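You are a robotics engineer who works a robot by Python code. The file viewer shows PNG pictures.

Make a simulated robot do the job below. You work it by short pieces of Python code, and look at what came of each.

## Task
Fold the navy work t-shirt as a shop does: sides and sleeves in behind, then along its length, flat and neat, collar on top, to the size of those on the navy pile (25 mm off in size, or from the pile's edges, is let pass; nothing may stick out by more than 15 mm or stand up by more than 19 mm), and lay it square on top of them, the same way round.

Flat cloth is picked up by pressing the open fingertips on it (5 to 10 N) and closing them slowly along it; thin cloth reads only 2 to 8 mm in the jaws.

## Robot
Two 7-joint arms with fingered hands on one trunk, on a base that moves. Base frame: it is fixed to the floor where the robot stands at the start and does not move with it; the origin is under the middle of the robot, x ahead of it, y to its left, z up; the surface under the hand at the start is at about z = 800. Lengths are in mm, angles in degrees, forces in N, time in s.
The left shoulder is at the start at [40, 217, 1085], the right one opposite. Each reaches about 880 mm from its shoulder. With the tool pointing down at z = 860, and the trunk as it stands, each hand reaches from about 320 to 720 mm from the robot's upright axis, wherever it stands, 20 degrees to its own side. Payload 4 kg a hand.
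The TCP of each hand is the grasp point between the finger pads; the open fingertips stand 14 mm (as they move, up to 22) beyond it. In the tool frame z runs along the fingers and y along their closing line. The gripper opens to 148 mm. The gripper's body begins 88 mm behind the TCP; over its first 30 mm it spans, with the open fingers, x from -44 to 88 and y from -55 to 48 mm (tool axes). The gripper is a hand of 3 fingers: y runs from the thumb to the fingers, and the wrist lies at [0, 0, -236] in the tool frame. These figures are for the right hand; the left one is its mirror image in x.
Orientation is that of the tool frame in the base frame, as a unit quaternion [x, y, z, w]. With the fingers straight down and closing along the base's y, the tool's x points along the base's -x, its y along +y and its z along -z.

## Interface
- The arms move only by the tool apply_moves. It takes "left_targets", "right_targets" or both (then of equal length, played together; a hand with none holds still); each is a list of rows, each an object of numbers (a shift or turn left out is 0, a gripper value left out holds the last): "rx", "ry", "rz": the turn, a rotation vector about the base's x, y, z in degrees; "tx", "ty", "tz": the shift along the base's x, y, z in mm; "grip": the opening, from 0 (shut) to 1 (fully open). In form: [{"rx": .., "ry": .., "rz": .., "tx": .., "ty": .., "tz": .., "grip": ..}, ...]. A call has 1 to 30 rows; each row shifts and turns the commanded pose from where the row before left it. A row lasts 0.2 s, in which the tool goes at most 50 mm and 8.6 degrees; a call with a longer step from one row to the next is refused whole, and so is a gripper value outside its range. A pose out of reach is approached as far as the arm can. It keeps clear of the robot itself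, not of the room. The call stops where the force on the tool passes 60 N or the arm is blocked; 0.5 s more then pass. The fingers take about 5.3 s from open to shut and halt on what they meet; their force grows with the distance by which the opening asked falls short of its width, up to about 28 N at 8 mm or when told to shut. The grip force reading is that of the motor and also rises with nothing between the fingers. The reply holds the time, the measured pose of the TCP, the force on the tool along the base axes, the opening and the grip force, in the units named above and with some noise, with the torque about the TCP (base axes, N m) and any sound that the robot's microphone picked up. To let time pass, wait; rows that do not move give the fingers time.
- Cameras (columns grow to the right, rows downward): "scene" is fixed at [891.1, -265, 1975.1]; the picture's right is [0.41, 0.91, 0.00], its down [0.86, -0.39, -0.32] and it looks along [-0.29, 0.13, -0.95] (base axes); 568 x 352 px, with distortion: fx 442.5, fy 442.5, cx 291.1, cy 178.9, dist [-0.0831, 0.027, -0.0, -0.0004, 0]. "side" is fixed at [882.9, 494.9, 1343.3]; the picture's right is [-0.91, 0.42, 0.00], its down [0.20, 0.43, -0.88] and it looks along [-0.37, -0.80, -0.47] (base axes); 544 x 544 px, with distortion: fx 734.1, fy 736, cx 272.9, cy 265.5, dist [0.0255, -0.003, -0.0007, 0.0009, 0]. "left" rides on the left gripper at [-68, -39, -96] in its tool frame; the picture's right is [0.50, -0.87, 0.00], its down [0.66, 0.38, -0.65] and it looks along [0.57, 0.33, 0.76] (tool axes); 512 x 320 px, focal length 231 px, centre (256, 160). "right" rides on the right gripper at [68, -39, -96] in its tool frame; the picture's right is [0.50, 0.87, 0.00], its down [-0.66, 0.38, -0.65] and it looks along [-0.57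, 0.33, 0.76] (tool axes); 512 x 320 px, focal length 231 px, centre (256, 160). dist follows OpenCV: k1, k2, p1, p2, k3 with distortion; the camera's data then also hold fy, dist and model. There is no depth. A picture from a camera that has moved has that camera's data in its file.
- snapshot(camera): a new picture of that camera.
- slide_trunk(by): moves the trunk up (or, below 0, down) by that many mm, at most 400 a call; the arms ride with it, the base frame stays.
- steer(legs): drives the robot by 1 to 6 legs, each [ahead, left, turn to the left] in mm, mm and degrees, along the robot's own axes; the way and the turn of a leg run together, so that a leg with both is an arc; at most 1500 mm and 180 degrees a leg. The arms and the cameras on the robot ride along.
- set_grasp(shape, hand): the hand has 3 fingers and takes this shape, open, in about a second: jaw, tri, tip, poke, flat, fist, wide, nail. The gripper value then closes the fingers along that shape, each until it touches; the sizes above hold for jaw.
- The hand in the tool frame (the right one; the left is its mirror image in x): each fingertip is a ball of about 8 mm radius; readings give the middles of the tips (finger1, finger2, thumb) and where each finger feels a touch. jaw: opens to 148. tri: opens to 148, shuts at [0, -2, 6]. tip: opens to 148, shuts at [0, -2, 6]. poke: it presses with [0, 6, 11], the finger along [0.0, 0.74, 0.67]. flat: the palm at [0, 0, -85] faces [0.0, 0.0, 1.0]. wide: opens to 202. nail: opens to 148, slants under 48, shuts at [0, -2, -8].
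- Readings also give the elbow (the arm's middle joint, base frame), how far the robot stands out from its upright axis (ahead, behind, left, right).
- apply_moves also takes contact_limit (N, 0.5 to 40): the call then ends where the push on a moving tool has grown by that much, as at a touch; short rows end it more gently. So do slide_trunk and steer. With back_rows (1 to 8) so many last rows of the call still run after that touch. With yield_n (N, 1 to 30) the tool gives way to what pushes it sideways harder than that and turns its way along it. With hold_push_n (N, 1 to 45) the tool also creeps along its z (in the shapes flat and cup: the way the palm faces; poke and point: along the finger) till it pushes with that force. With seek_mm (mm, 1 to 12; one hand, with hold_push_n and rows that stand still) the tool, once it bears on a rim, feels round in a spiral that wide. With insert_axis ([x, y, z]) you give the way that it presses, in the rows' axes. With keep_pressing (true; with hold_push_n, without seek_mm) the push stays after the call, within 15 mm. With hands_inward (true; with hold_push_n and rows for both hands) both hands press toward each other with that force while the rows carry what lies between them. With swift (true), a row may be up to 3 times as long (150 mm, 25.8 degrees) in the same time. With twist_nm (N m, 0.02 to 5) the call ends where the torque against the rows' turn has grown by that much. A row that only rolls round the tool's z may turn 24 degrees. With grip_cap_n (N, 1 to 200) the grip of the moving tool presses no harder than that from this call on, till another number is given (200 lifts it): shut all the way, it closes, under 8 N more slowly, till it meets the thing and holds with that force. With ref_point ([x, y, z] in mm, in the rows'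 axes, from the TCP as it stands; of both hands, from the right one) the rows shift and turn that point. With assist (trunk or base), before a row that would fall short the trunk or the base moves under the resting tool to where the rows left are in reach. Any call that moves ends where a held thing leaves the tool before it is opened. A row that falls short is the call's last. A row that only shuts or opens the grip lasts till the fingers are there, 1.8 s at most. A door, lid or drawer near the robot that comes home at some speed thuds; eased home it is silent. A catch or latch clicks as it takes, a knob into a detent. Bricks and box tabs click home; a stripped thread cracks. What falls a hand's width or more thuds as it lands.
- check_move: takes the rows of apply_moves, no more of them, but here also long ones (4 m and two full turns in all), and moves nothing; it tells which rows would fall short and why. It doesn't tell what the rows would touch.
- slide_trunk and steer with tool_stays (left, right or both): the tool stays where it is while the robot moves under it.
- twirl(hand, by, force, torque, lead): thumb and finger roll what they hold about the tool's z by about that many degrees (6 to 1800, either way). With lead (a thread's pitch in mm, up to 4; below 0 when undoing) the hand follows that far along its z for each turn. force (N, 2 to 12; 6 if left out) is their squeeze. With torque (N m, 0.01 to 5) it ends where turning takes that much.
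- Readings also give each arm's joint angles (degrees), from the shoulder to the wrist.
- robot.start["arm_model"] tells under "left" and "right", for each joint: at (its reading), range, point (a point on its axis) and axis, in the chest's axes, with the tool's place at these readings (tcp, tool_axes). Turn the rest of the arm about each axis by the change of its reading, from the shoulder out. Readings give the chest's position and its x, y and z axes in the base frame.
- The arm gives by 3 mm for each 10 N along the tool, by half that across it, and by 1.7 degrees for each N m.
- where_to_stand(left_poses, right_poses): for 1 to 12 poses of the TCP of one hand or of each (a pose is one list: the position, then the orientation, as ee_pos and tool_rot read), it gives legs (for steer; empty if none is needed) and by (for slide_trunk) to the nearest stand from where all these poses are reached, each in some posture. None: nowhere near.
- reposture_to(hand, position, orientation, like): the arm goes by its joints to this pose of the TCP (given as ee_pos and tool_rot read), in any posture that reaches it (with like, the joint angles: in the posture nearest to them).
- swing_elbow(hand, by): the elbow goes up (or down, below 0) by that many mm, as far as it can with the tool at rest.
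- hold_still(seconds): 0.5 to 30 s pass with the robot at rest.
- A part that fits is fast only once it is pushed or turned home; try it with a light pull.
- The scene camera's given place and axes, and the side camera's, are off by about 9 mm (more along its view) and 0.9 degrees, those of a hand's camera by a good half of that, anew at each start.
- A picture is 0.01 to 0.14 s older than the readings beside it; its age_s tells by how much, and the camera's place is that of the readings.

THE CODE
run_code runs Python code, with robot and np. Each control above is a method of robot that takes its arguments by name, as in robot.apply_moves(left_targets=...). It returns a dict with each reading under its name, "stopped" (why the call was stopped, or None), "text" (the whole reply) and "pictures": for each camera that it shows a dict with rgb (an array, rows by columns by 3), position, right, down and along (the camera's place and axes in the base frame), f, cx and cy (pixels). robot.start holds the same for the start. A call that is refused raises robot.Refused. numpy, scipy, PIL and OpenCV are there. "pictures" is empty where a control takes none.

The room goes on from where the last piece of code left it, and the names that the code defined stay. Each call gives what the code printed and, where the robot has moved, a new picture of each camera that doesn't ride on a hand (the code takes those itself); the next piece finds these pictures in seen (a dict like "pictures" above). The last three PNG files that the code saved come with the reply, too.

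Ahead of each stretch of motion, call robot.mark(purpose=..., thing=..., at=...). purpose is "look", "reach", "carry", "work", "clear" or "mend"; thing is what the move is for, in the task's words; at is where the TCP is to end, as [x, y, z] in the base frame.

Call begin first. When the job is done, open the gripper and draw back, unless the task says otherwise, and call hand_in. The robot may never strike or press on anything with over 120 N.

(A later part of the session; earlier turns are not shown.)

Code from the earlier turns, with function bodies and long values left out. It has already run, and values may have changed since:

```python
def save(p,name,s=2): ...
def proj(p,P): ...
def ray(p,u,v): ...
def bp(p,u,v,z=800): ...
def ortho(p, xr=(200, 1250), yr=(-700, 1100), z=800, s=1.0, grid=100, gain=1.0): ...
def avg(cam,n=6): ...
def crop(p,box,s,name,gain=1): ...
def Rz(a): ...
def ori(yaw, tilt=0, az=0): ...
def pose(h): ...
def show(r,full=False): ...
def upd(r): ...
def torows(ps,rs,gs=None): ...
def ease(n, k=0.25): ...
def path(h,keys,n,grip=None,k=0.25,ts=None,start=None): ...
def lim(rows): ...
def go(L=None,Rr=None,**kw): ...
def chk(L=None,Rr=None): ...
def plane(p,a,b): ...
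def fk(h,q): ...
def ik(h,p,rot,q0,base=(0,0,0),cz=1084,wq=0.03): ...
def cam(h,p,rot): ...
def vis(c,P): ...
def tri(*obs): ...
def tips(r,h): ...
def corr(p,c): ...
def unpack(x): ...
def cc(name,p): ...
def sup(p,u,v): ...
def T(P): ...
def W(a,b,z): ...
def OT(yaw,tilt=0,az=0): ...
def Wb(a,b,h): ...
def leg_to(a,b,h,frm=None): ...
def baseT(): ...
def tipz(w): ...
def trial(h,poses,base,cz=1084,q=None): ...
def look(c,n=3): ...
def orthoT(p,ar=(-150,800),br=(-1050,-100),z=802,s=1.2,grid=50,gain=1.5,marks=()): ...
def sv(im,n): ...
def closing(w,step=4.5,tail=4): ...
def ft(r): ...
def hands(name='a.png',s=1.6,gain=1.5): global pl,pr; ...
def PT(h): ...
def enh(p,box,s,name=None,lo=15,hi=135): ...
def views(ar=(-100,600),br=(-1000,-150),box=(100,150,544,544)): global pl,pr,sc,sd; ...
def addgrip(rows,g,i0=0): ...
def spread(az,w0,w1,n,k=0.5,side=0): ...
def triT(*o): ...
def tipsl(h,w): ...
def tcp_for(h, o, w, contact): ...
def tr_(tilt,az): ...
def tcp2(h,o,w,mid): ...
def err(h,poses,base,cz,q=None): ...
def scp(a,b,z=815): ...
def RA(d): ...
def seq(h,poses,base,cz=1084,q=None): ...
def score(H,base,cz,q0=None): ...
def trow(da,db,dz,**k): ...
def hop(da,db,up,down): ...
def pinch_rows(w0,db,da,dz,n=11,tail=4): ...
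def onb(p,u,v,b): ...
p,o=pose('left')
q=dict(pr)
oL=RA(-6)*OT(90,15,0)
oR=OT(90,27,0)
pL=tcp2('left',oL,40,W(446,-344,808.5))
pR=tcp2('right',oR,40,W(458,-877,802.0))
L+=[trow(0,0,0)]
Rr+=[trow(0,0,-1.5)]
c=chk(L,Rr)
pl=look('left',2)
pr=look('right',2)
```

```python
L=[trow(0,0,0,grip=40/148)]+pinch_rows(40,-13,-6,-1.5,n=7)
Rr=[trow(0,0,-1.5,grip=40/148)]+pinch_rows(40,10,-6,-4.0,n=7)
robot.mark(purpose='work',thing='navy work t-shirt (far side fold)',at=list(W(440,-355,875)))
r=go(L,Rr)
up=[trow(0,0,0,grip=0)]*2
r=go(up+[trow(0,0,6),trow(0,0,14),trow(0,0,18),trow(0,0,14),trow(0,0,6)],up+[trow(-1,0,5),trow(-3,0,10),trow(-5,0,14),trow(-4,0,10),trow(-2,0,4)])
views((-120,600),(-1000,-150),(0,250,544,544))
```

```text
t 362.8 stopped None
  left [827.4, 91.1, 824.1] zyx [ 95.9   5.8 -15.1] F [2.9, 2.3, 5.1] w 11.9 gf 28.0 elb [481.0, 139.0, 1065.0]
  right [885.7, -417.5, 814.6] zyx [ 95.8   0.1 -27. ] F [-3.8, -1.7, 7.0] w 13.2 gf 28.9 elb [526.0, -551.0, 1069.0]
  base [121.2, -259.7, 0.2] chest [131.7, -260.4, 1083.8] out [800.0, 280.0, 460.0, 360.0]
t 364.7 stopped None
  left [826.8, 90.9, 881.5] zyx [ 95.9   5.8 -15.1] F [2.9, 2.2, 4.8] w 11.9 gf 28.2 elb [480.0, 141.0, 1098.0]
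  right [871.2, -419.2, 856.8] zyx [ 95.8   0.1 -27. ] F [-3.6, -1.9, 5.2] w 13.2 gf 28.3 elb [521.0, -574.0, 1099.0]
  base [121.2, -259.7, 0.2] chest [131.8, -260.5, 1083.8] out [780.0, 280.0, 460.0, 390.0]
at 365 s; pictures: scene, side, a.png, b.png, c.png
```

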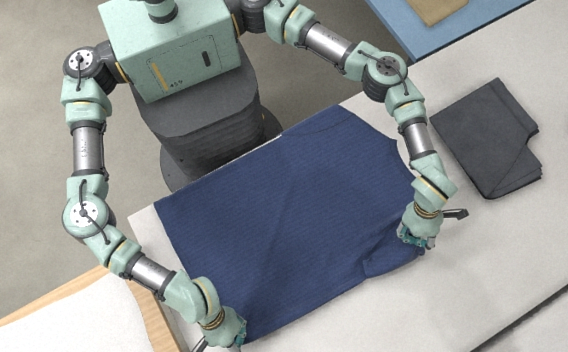

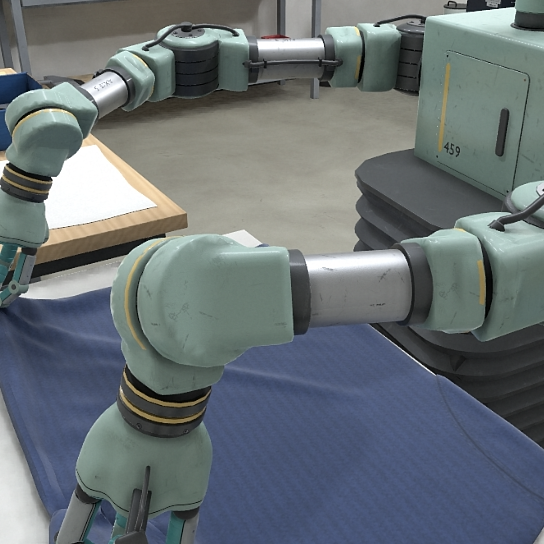

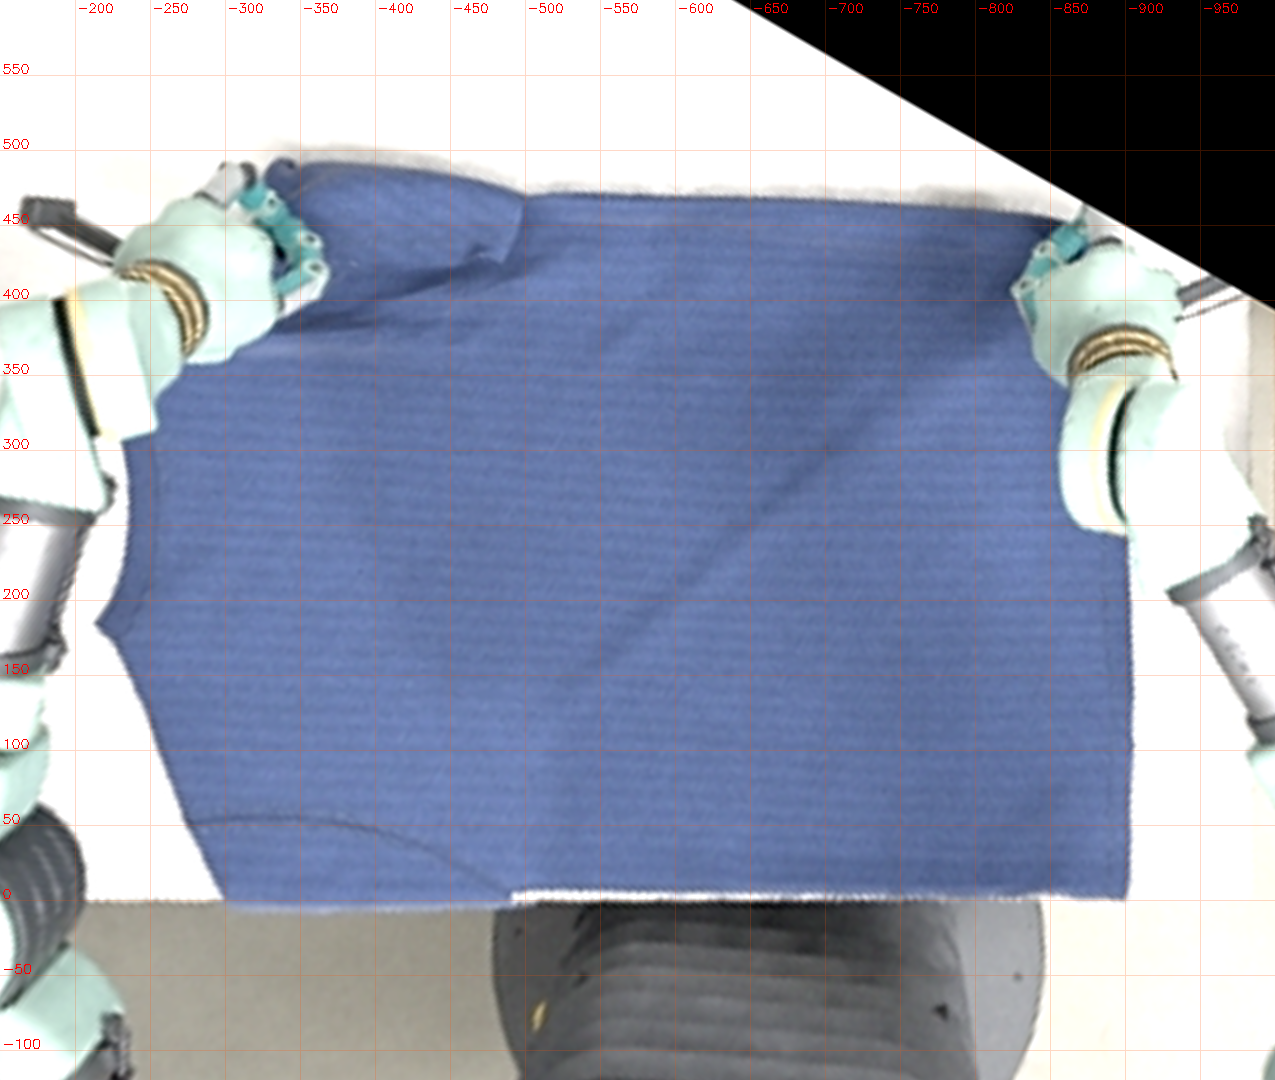

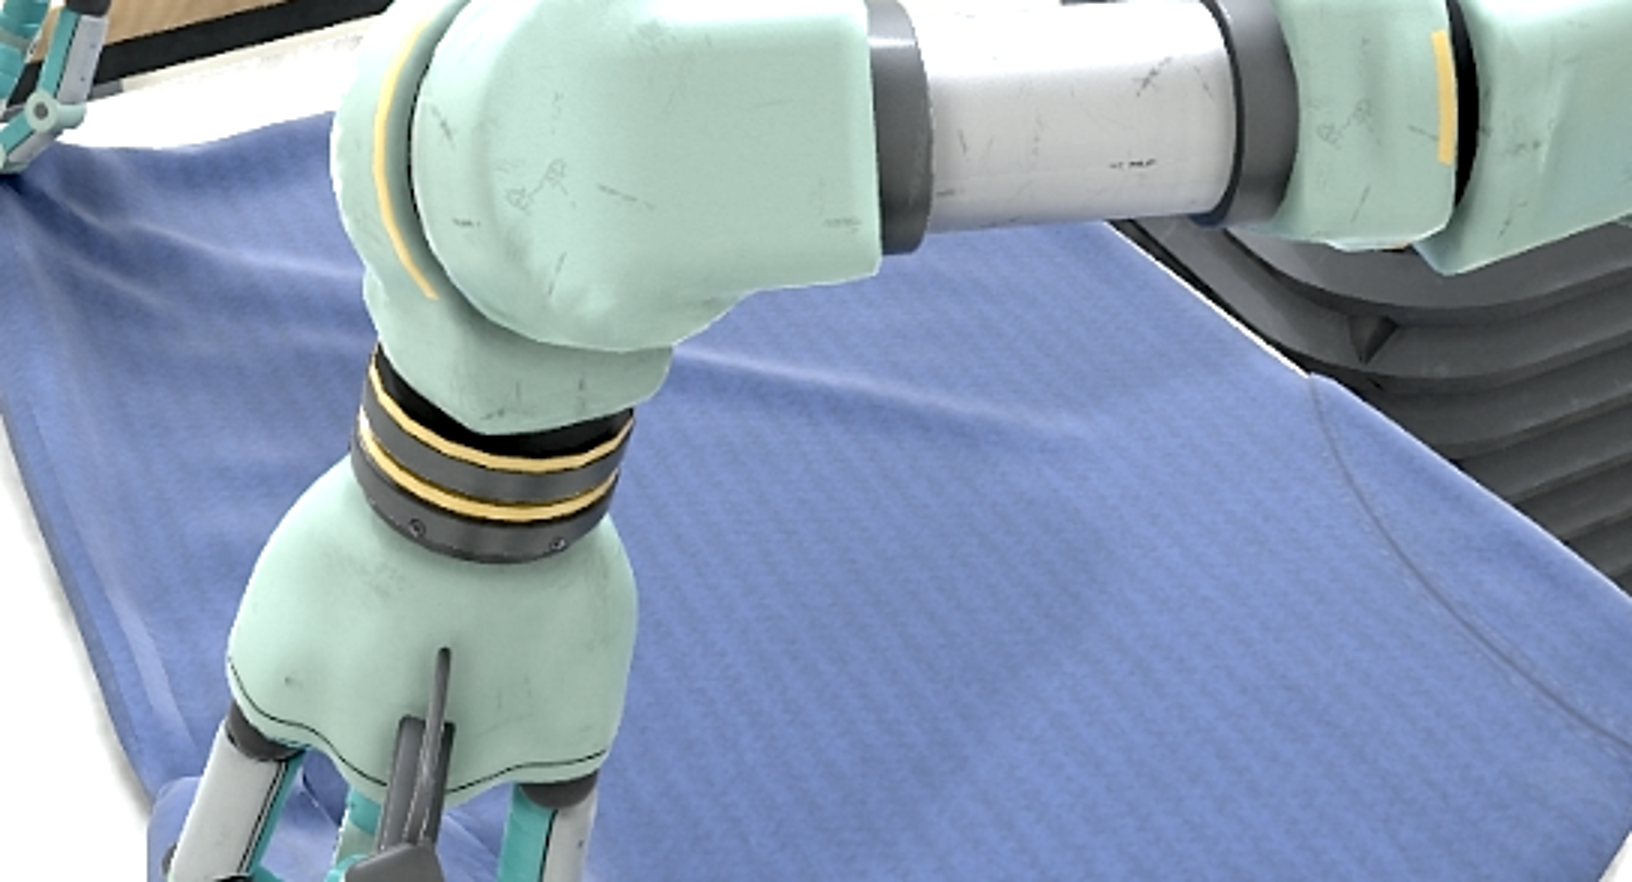

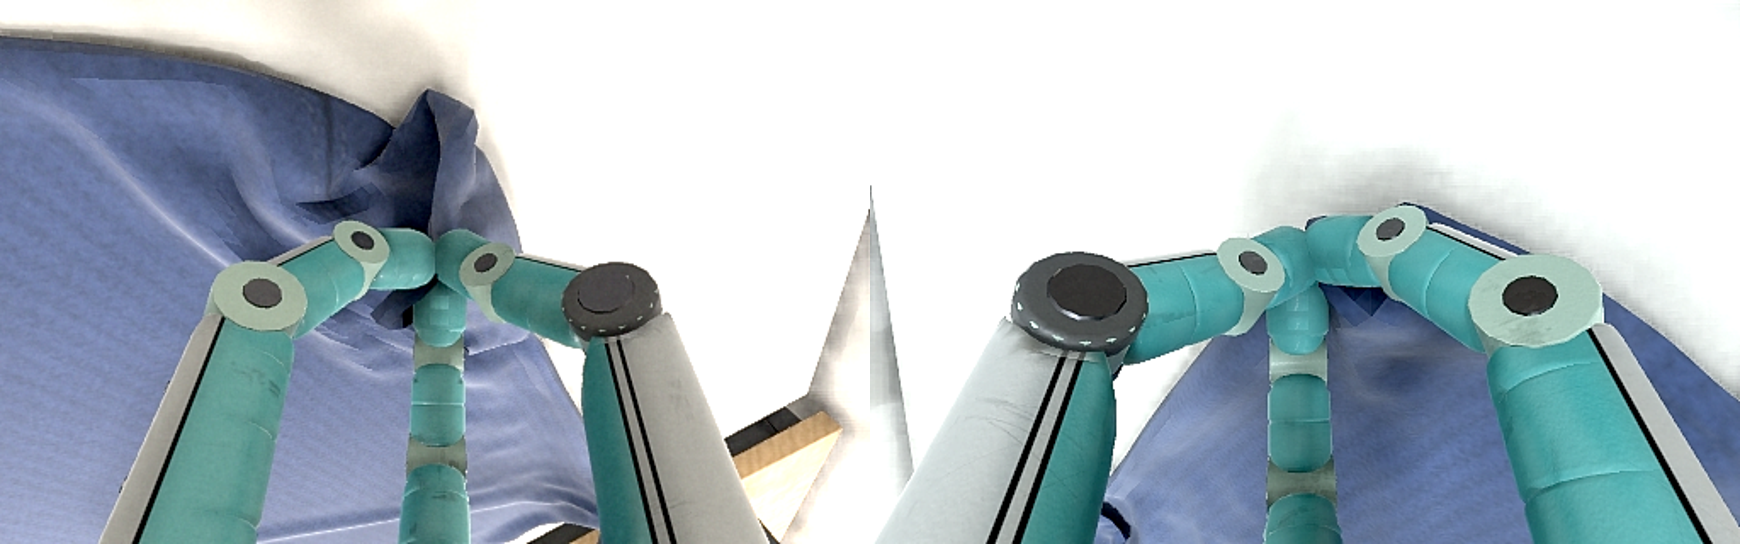

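```python
print(PT('left'),PT('right'))
L=path('left',[(W(462,-368,960),RA(-3)*OT(90,22,0)),(W(440,-372,1030),OT(90,20,0)),(W(400,-372,1032),OT(90,10,0))],18)
Rr=path('right',[(W(432,-869,866),OT(90,25,0)),(W(412,-870,880),OT(90,22,0)),(W(390,-871,890),OT(90,18,0))],18,ts=[0,0.35,0.75,1])
print(lim(L),lim(Rr)); c=chk(L,Rr)
robot.mark(purpose='work',thing='navy work t-shirt (far side fold)',at=list(W(400,-372,1032)))
if 'every row is in reach' in c['text']: go(L,Rr)
views((-120,600),(-1000,-150),(0,100,544,544))
```

```text
[ 451.31439469 -355.60647024  881.5       ] [ 445.97020479 -867.6072609   856.8       ]
(np.float64(17.4), np.float64(2.8)) (np.float64(6.2), np.float64(1.1))
every row is in reach
left fingertips at the last pose, as now bent (base frame): [[774.0, 77.0, 1030.0], [777.0, 62.0, 1030.0], [785.0, 71.0, 1030.0]]
right fingertips at the last pose, as now bent (base frame): [[816.0, -435.0, 888.0], [815.0, -420.0, 888.0], [822.0, -428.0, 891.0]]
t 369.8 stopped None
  left [777.4, 69.5, 1032.7] zyx [ 95.3  -0.1 -10.2] F [3.3, 1.3, 4.9] w 11.9 gf 28.2 elb [465.0, 129.0, 1201.0]
  right [815.1, -428.2, 890.6] zyx [ 95.4   0.2 -17.7] F [-3.3, -0.8, 4.6] w 13.2 gf 28.1 elb [510.0, -597.0, 1137.0]
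  base [121.2, -259.7, 0.2] chest [131.7, -260.7, 1083.8] out [730.0, 280.0, 460.0, 410.0]
at 370 s; pictures: scene, side, a.png, b.png, c.png
```

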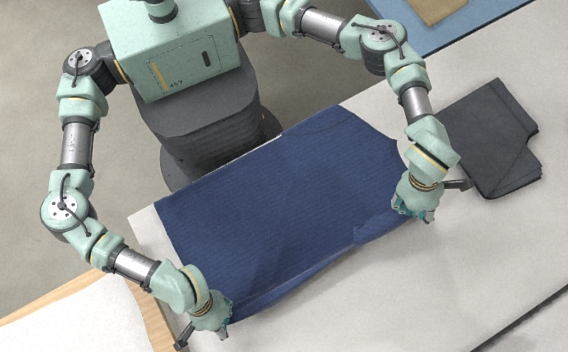

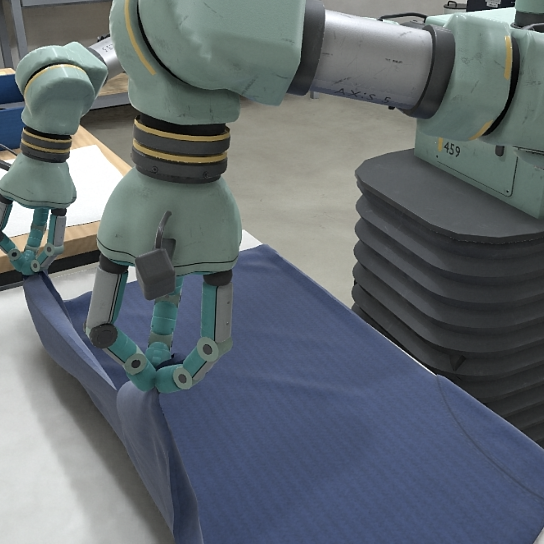

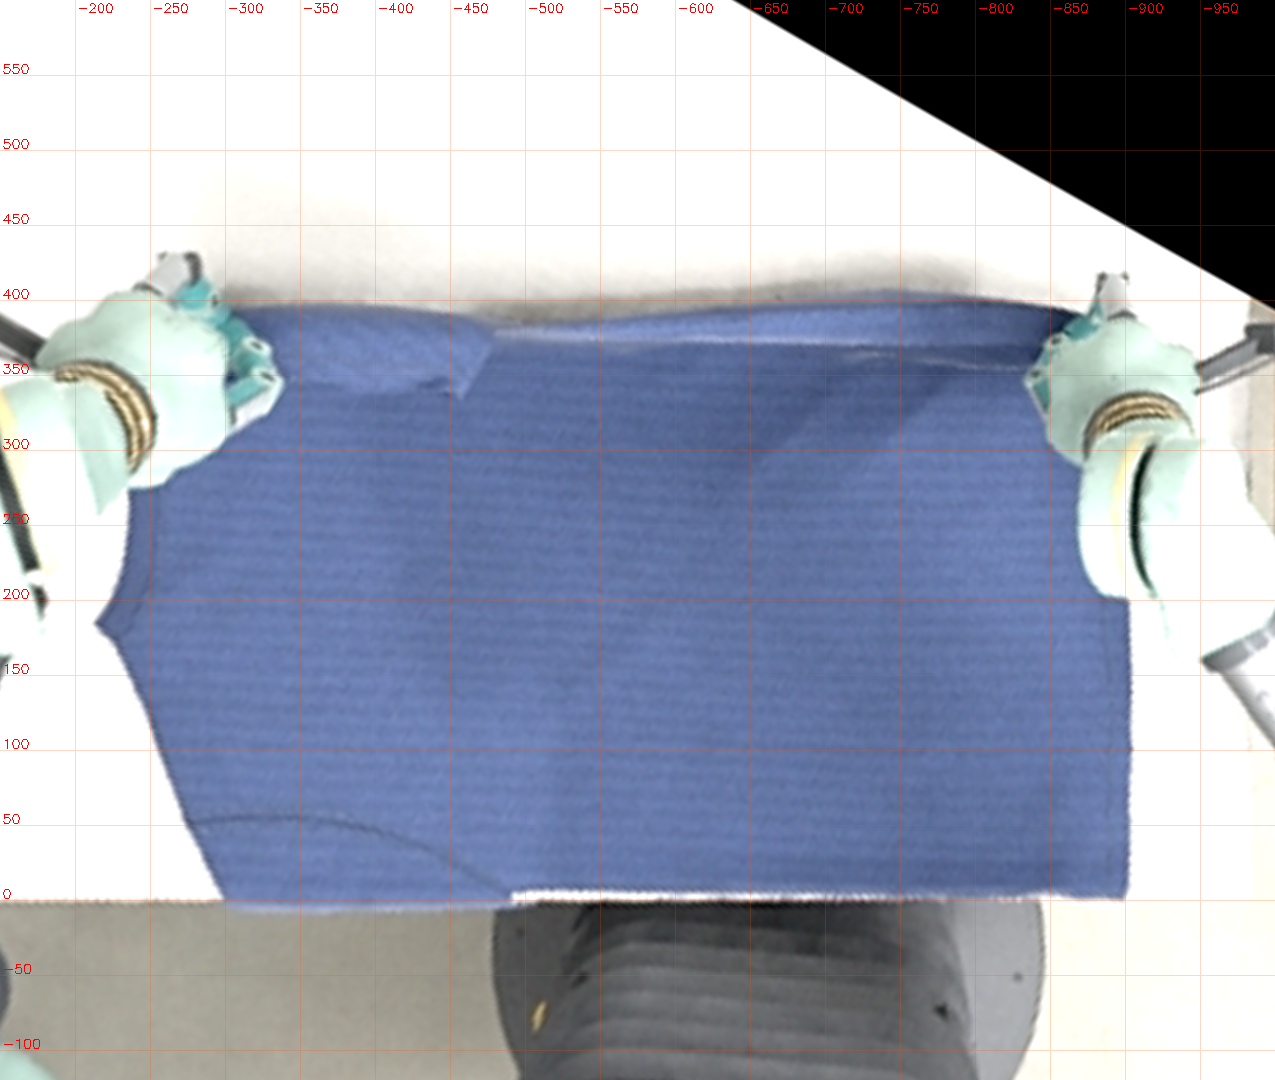

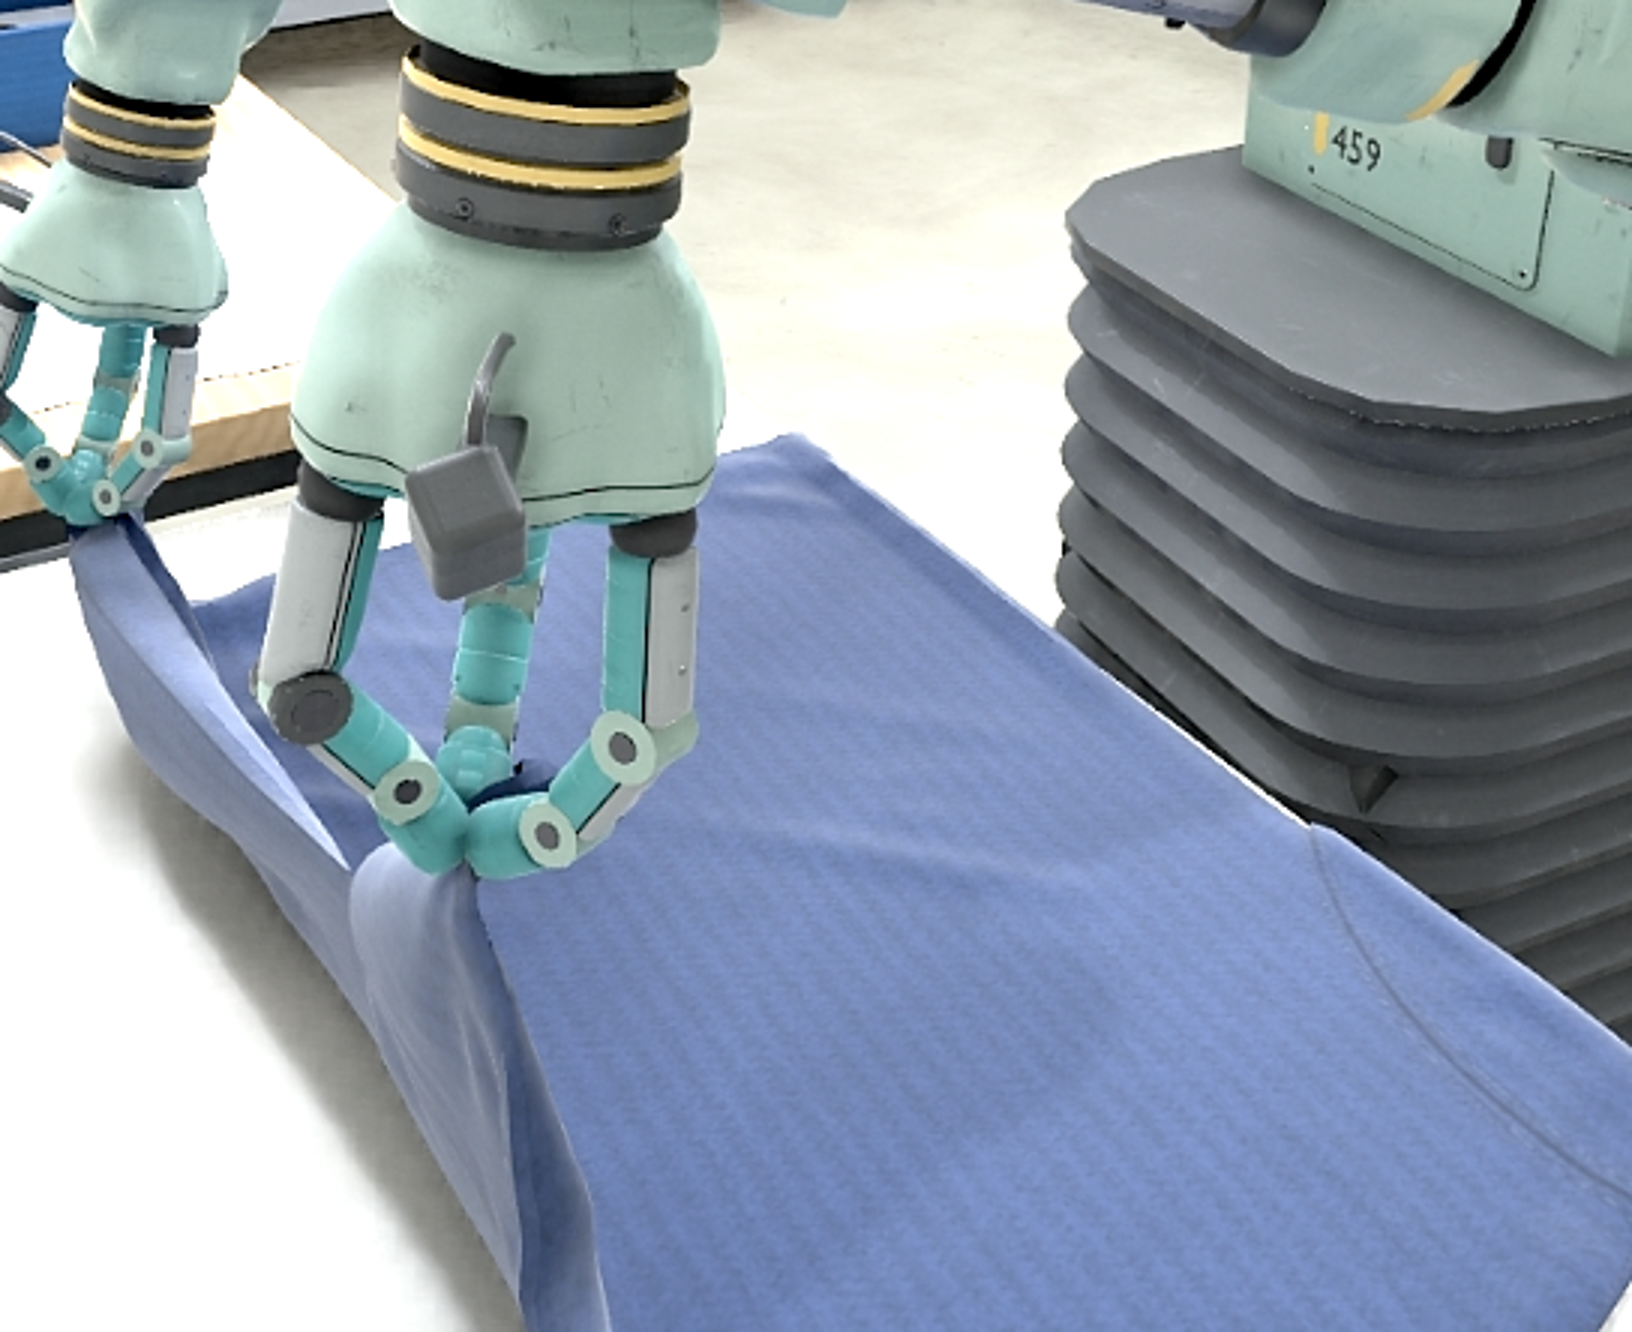

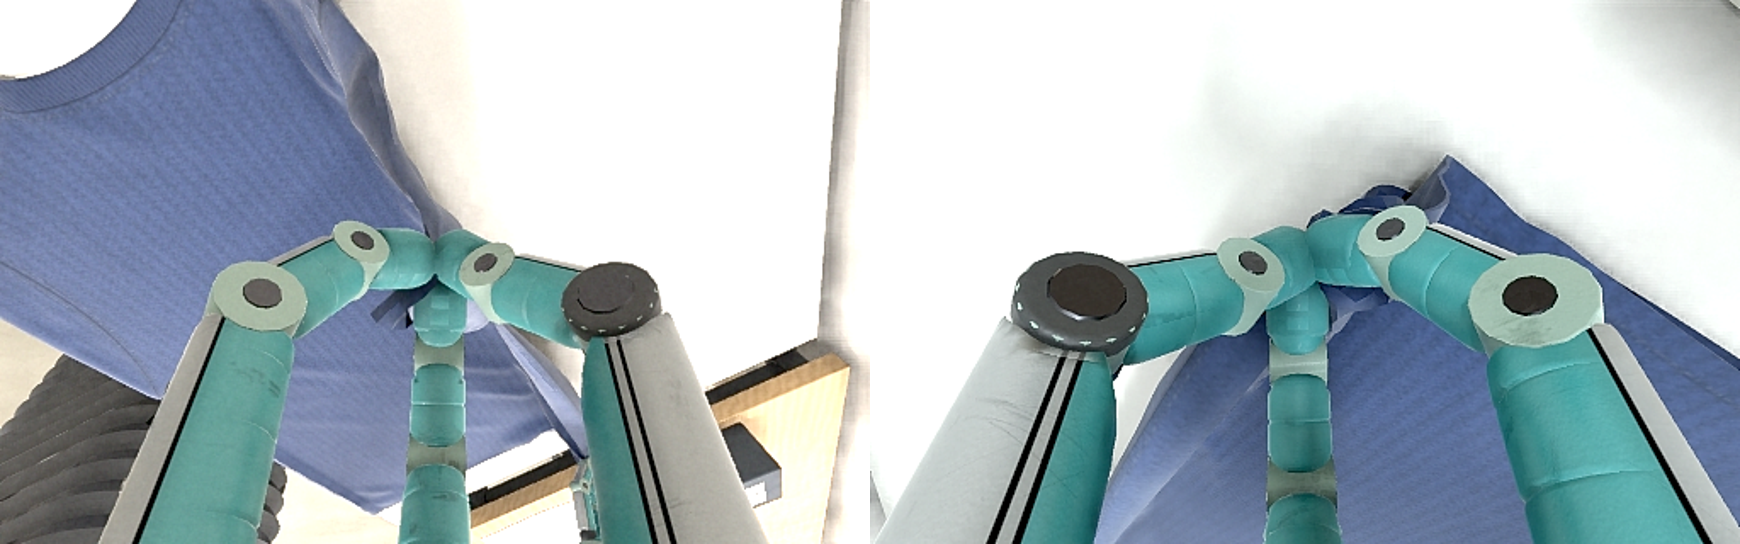

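```python
L=path('left',[(W(305,-373,935),OT(90,0,0)),(W(218,-375,848),OT(90,-8,0))],18)
Rr=path('right',[(W(352,-872,860),OT(90,8,0)),(W(320,-873,834),OT(90,-3,0))],18)
print(lim(L),lim(Rr)); c=chk(L,Rr)
robot.mark(purpose='work',thing='navy work t-shirt (far side fold)',at=list(W(218,-375,848)))
if 'every row is in reach' in c['text']: go(L,Rr)
views((-120,600),(-1000,-150),(0,200,544,544))
```

```text
(np.float64(17.6), np.float64(1.3)) (np.float64(7.1), np.float64(1.4))
every row is in reach
left fingertips at the last pose, as now bent (base frame): [[592.0, 56.0, 846.0], [595.0, 41.0, 846.0], [603.0, 50.0, 844.0]]
right fingertips at the last pose, as now bent (base frame): [[746.0, -444.0, 832.0], [746.0, -429.0, 832.0], [753.0, -436.0, 832.0]]
t 373.9 stopped None
  left [595.0, 49.3, 847.7] zyx [95.7  0.1  8. ] F [5.5, 0.9, 4.3] w 11.6 gf 27.5 elb [407.0, 230.0, 1100.0]
  right [746.6, -436.5, 834.0] zyx [95.3 -0.1  2.8] F [-2.4, -0.5, 5.0] w 12.9 gf 28.3 elb [517.0, -581.0, 1116.0]
  base [121.2, -259.7, 0.2] chest [131.2, -260.3, 1083.5] out [690.0, 280.0, 560.0, 400.0]
at 374 s; pictures: scene, side, a.png, b.png, c.png
```

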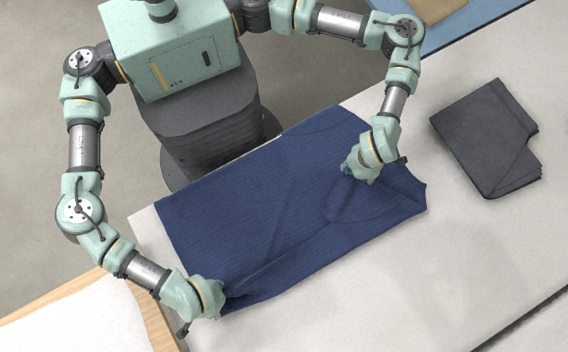

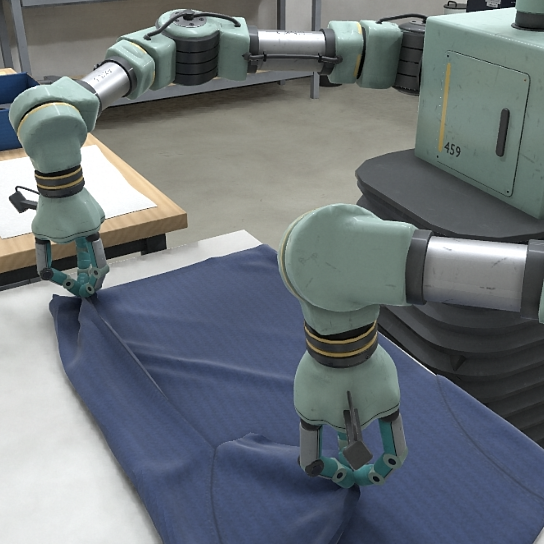

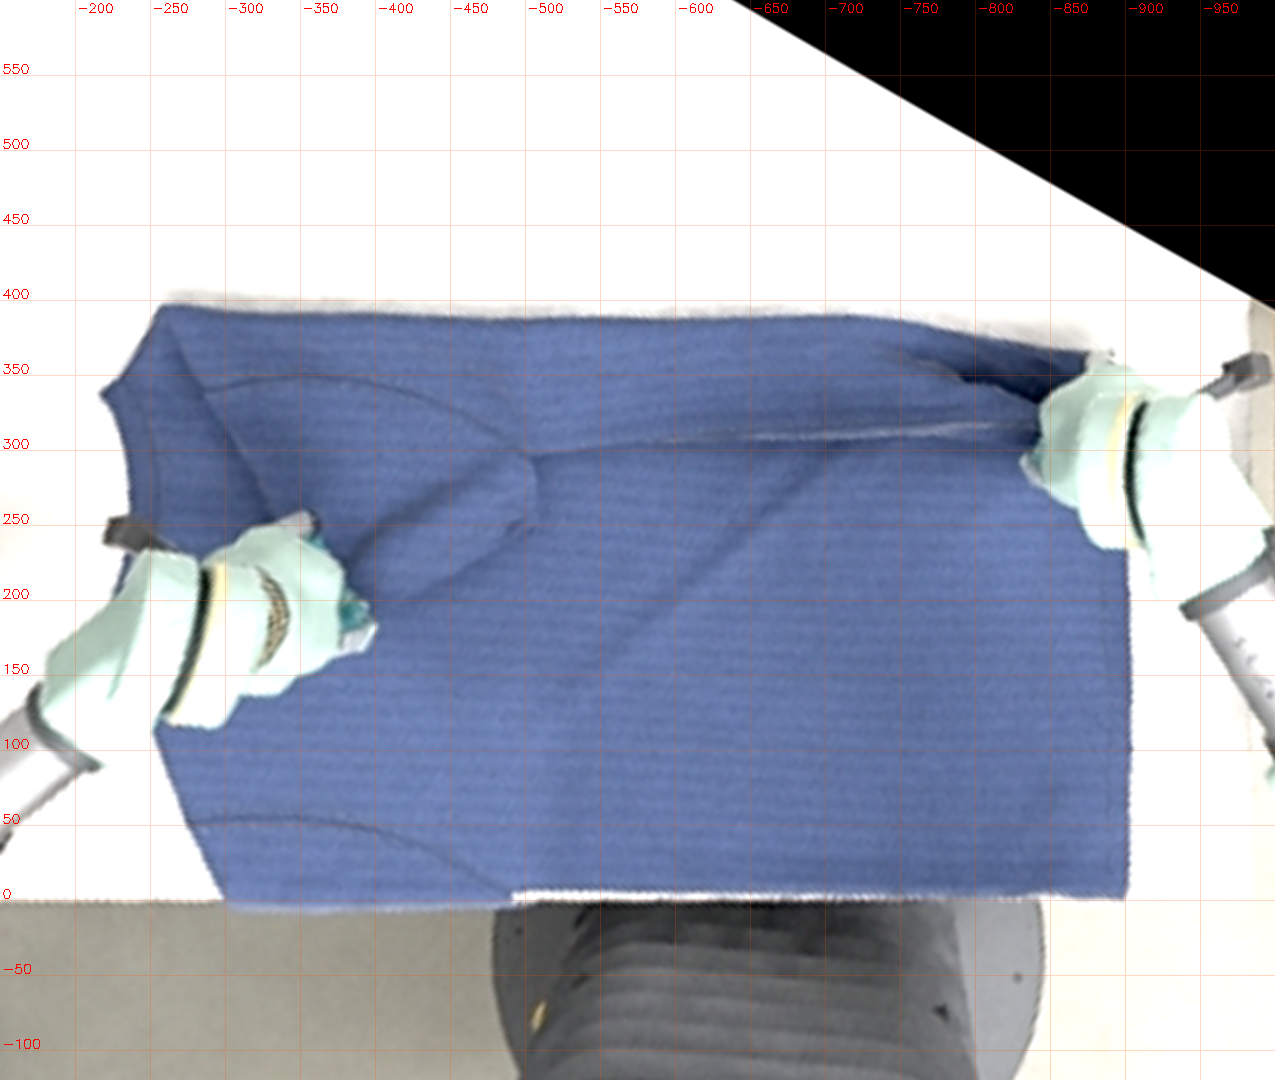

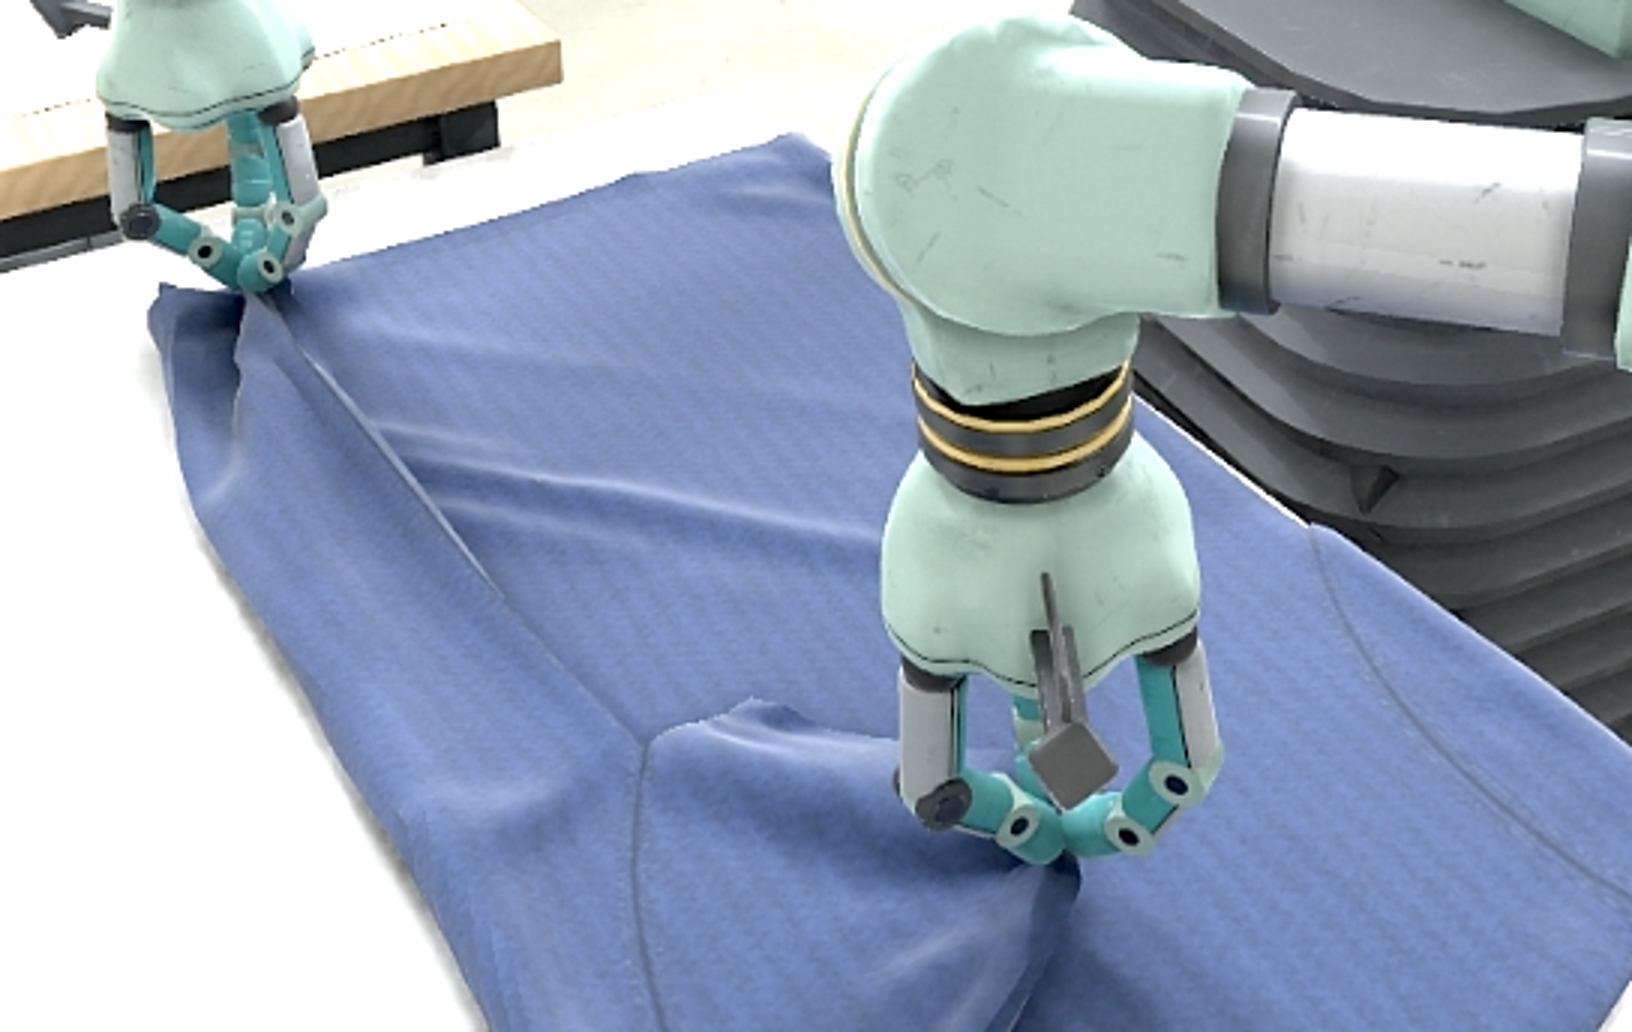

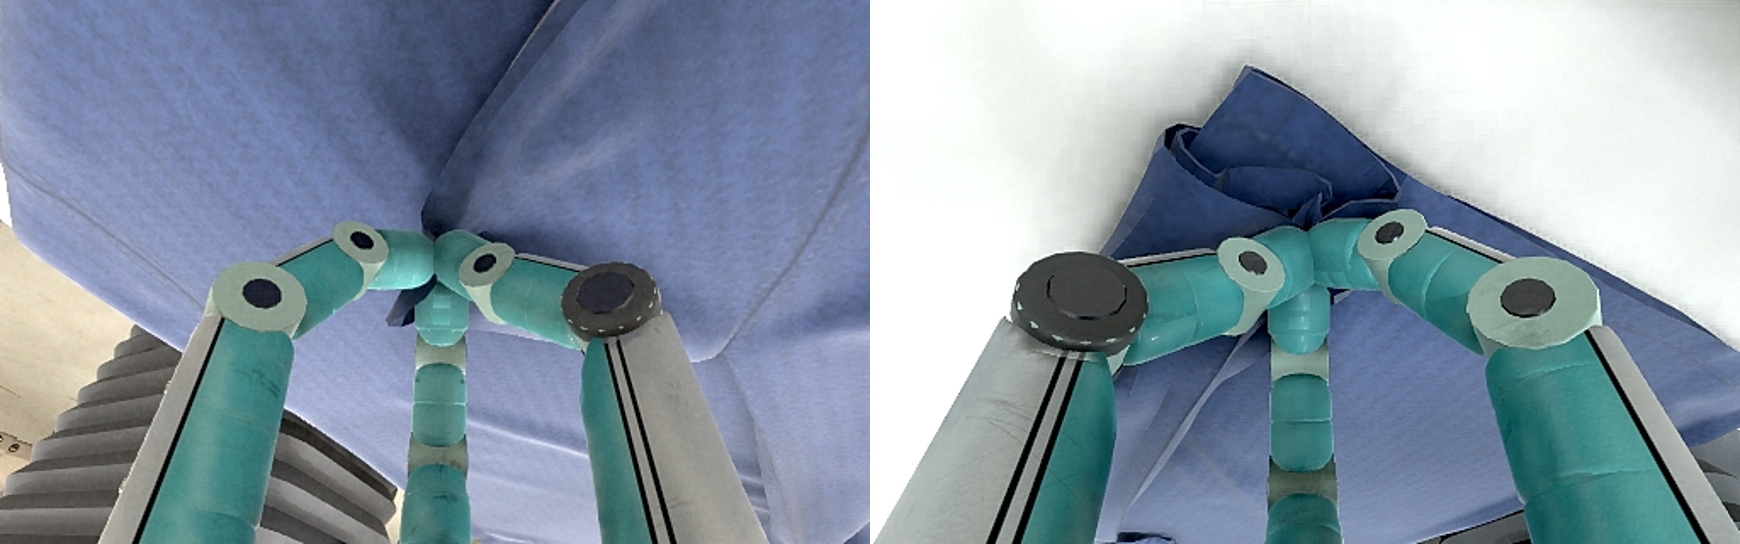

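```python
L=path('left',[(W(196,-376,825),None)],5)
Rr=path('right',[(W(314,-872,822),None)],5)
L+=[trow(-1,0,0,grip=20/148),trow(-2,0,0,grip=28/148),trow(-2,0,1,grip=36/148),trow(-2,0,3,grip=44/148),trow(-2,0,10),trow(0,0,20),trow(6,0,22),trow(12,0,14),trow(10,0,5)]
Rr+=[trow(0,-3,0,grip=20/148),trow(0,-3,0,grip=28/148),trow(0,-3,1,grip=36/148),trow(0,-3,3,grip=44/148),trow(0,0,10),trow(0,0,20),trow(0,6,22),trow(0,12,14),trow(0,10,5)]
robot.mark(purpose='clear',thing='navy work t-shirt (far side fold)',at=list(W(215,-376,900)))
go(L,Rr)
views((-120,600),(-1000,-150),(0,200,544,544))
```

```text
t 378.0 stopped None
  left [594.1, 47.0, 900.1] zyx [95.8  0.   8. ] F [5.0, 1.1, 3.9] w 42.6 gf 0.2 elb [406.0, 228.0, 1128.0]
  right [738.9, -421.0, 897.2] zyx [95.3 -0.1  2.8] F [-3.0, -0.7, 4.2] w 43.9 gf 0.2 elb [513.0, -576.0, 1156.0]
  base [121.2, -259.7, 0.2] chest [131.2, -260.3, 1083.5] out [680.0, 280.0, 560.0, 390.0]
at 378 s; pictures: scene, side, a.png, b.png, c.png
```

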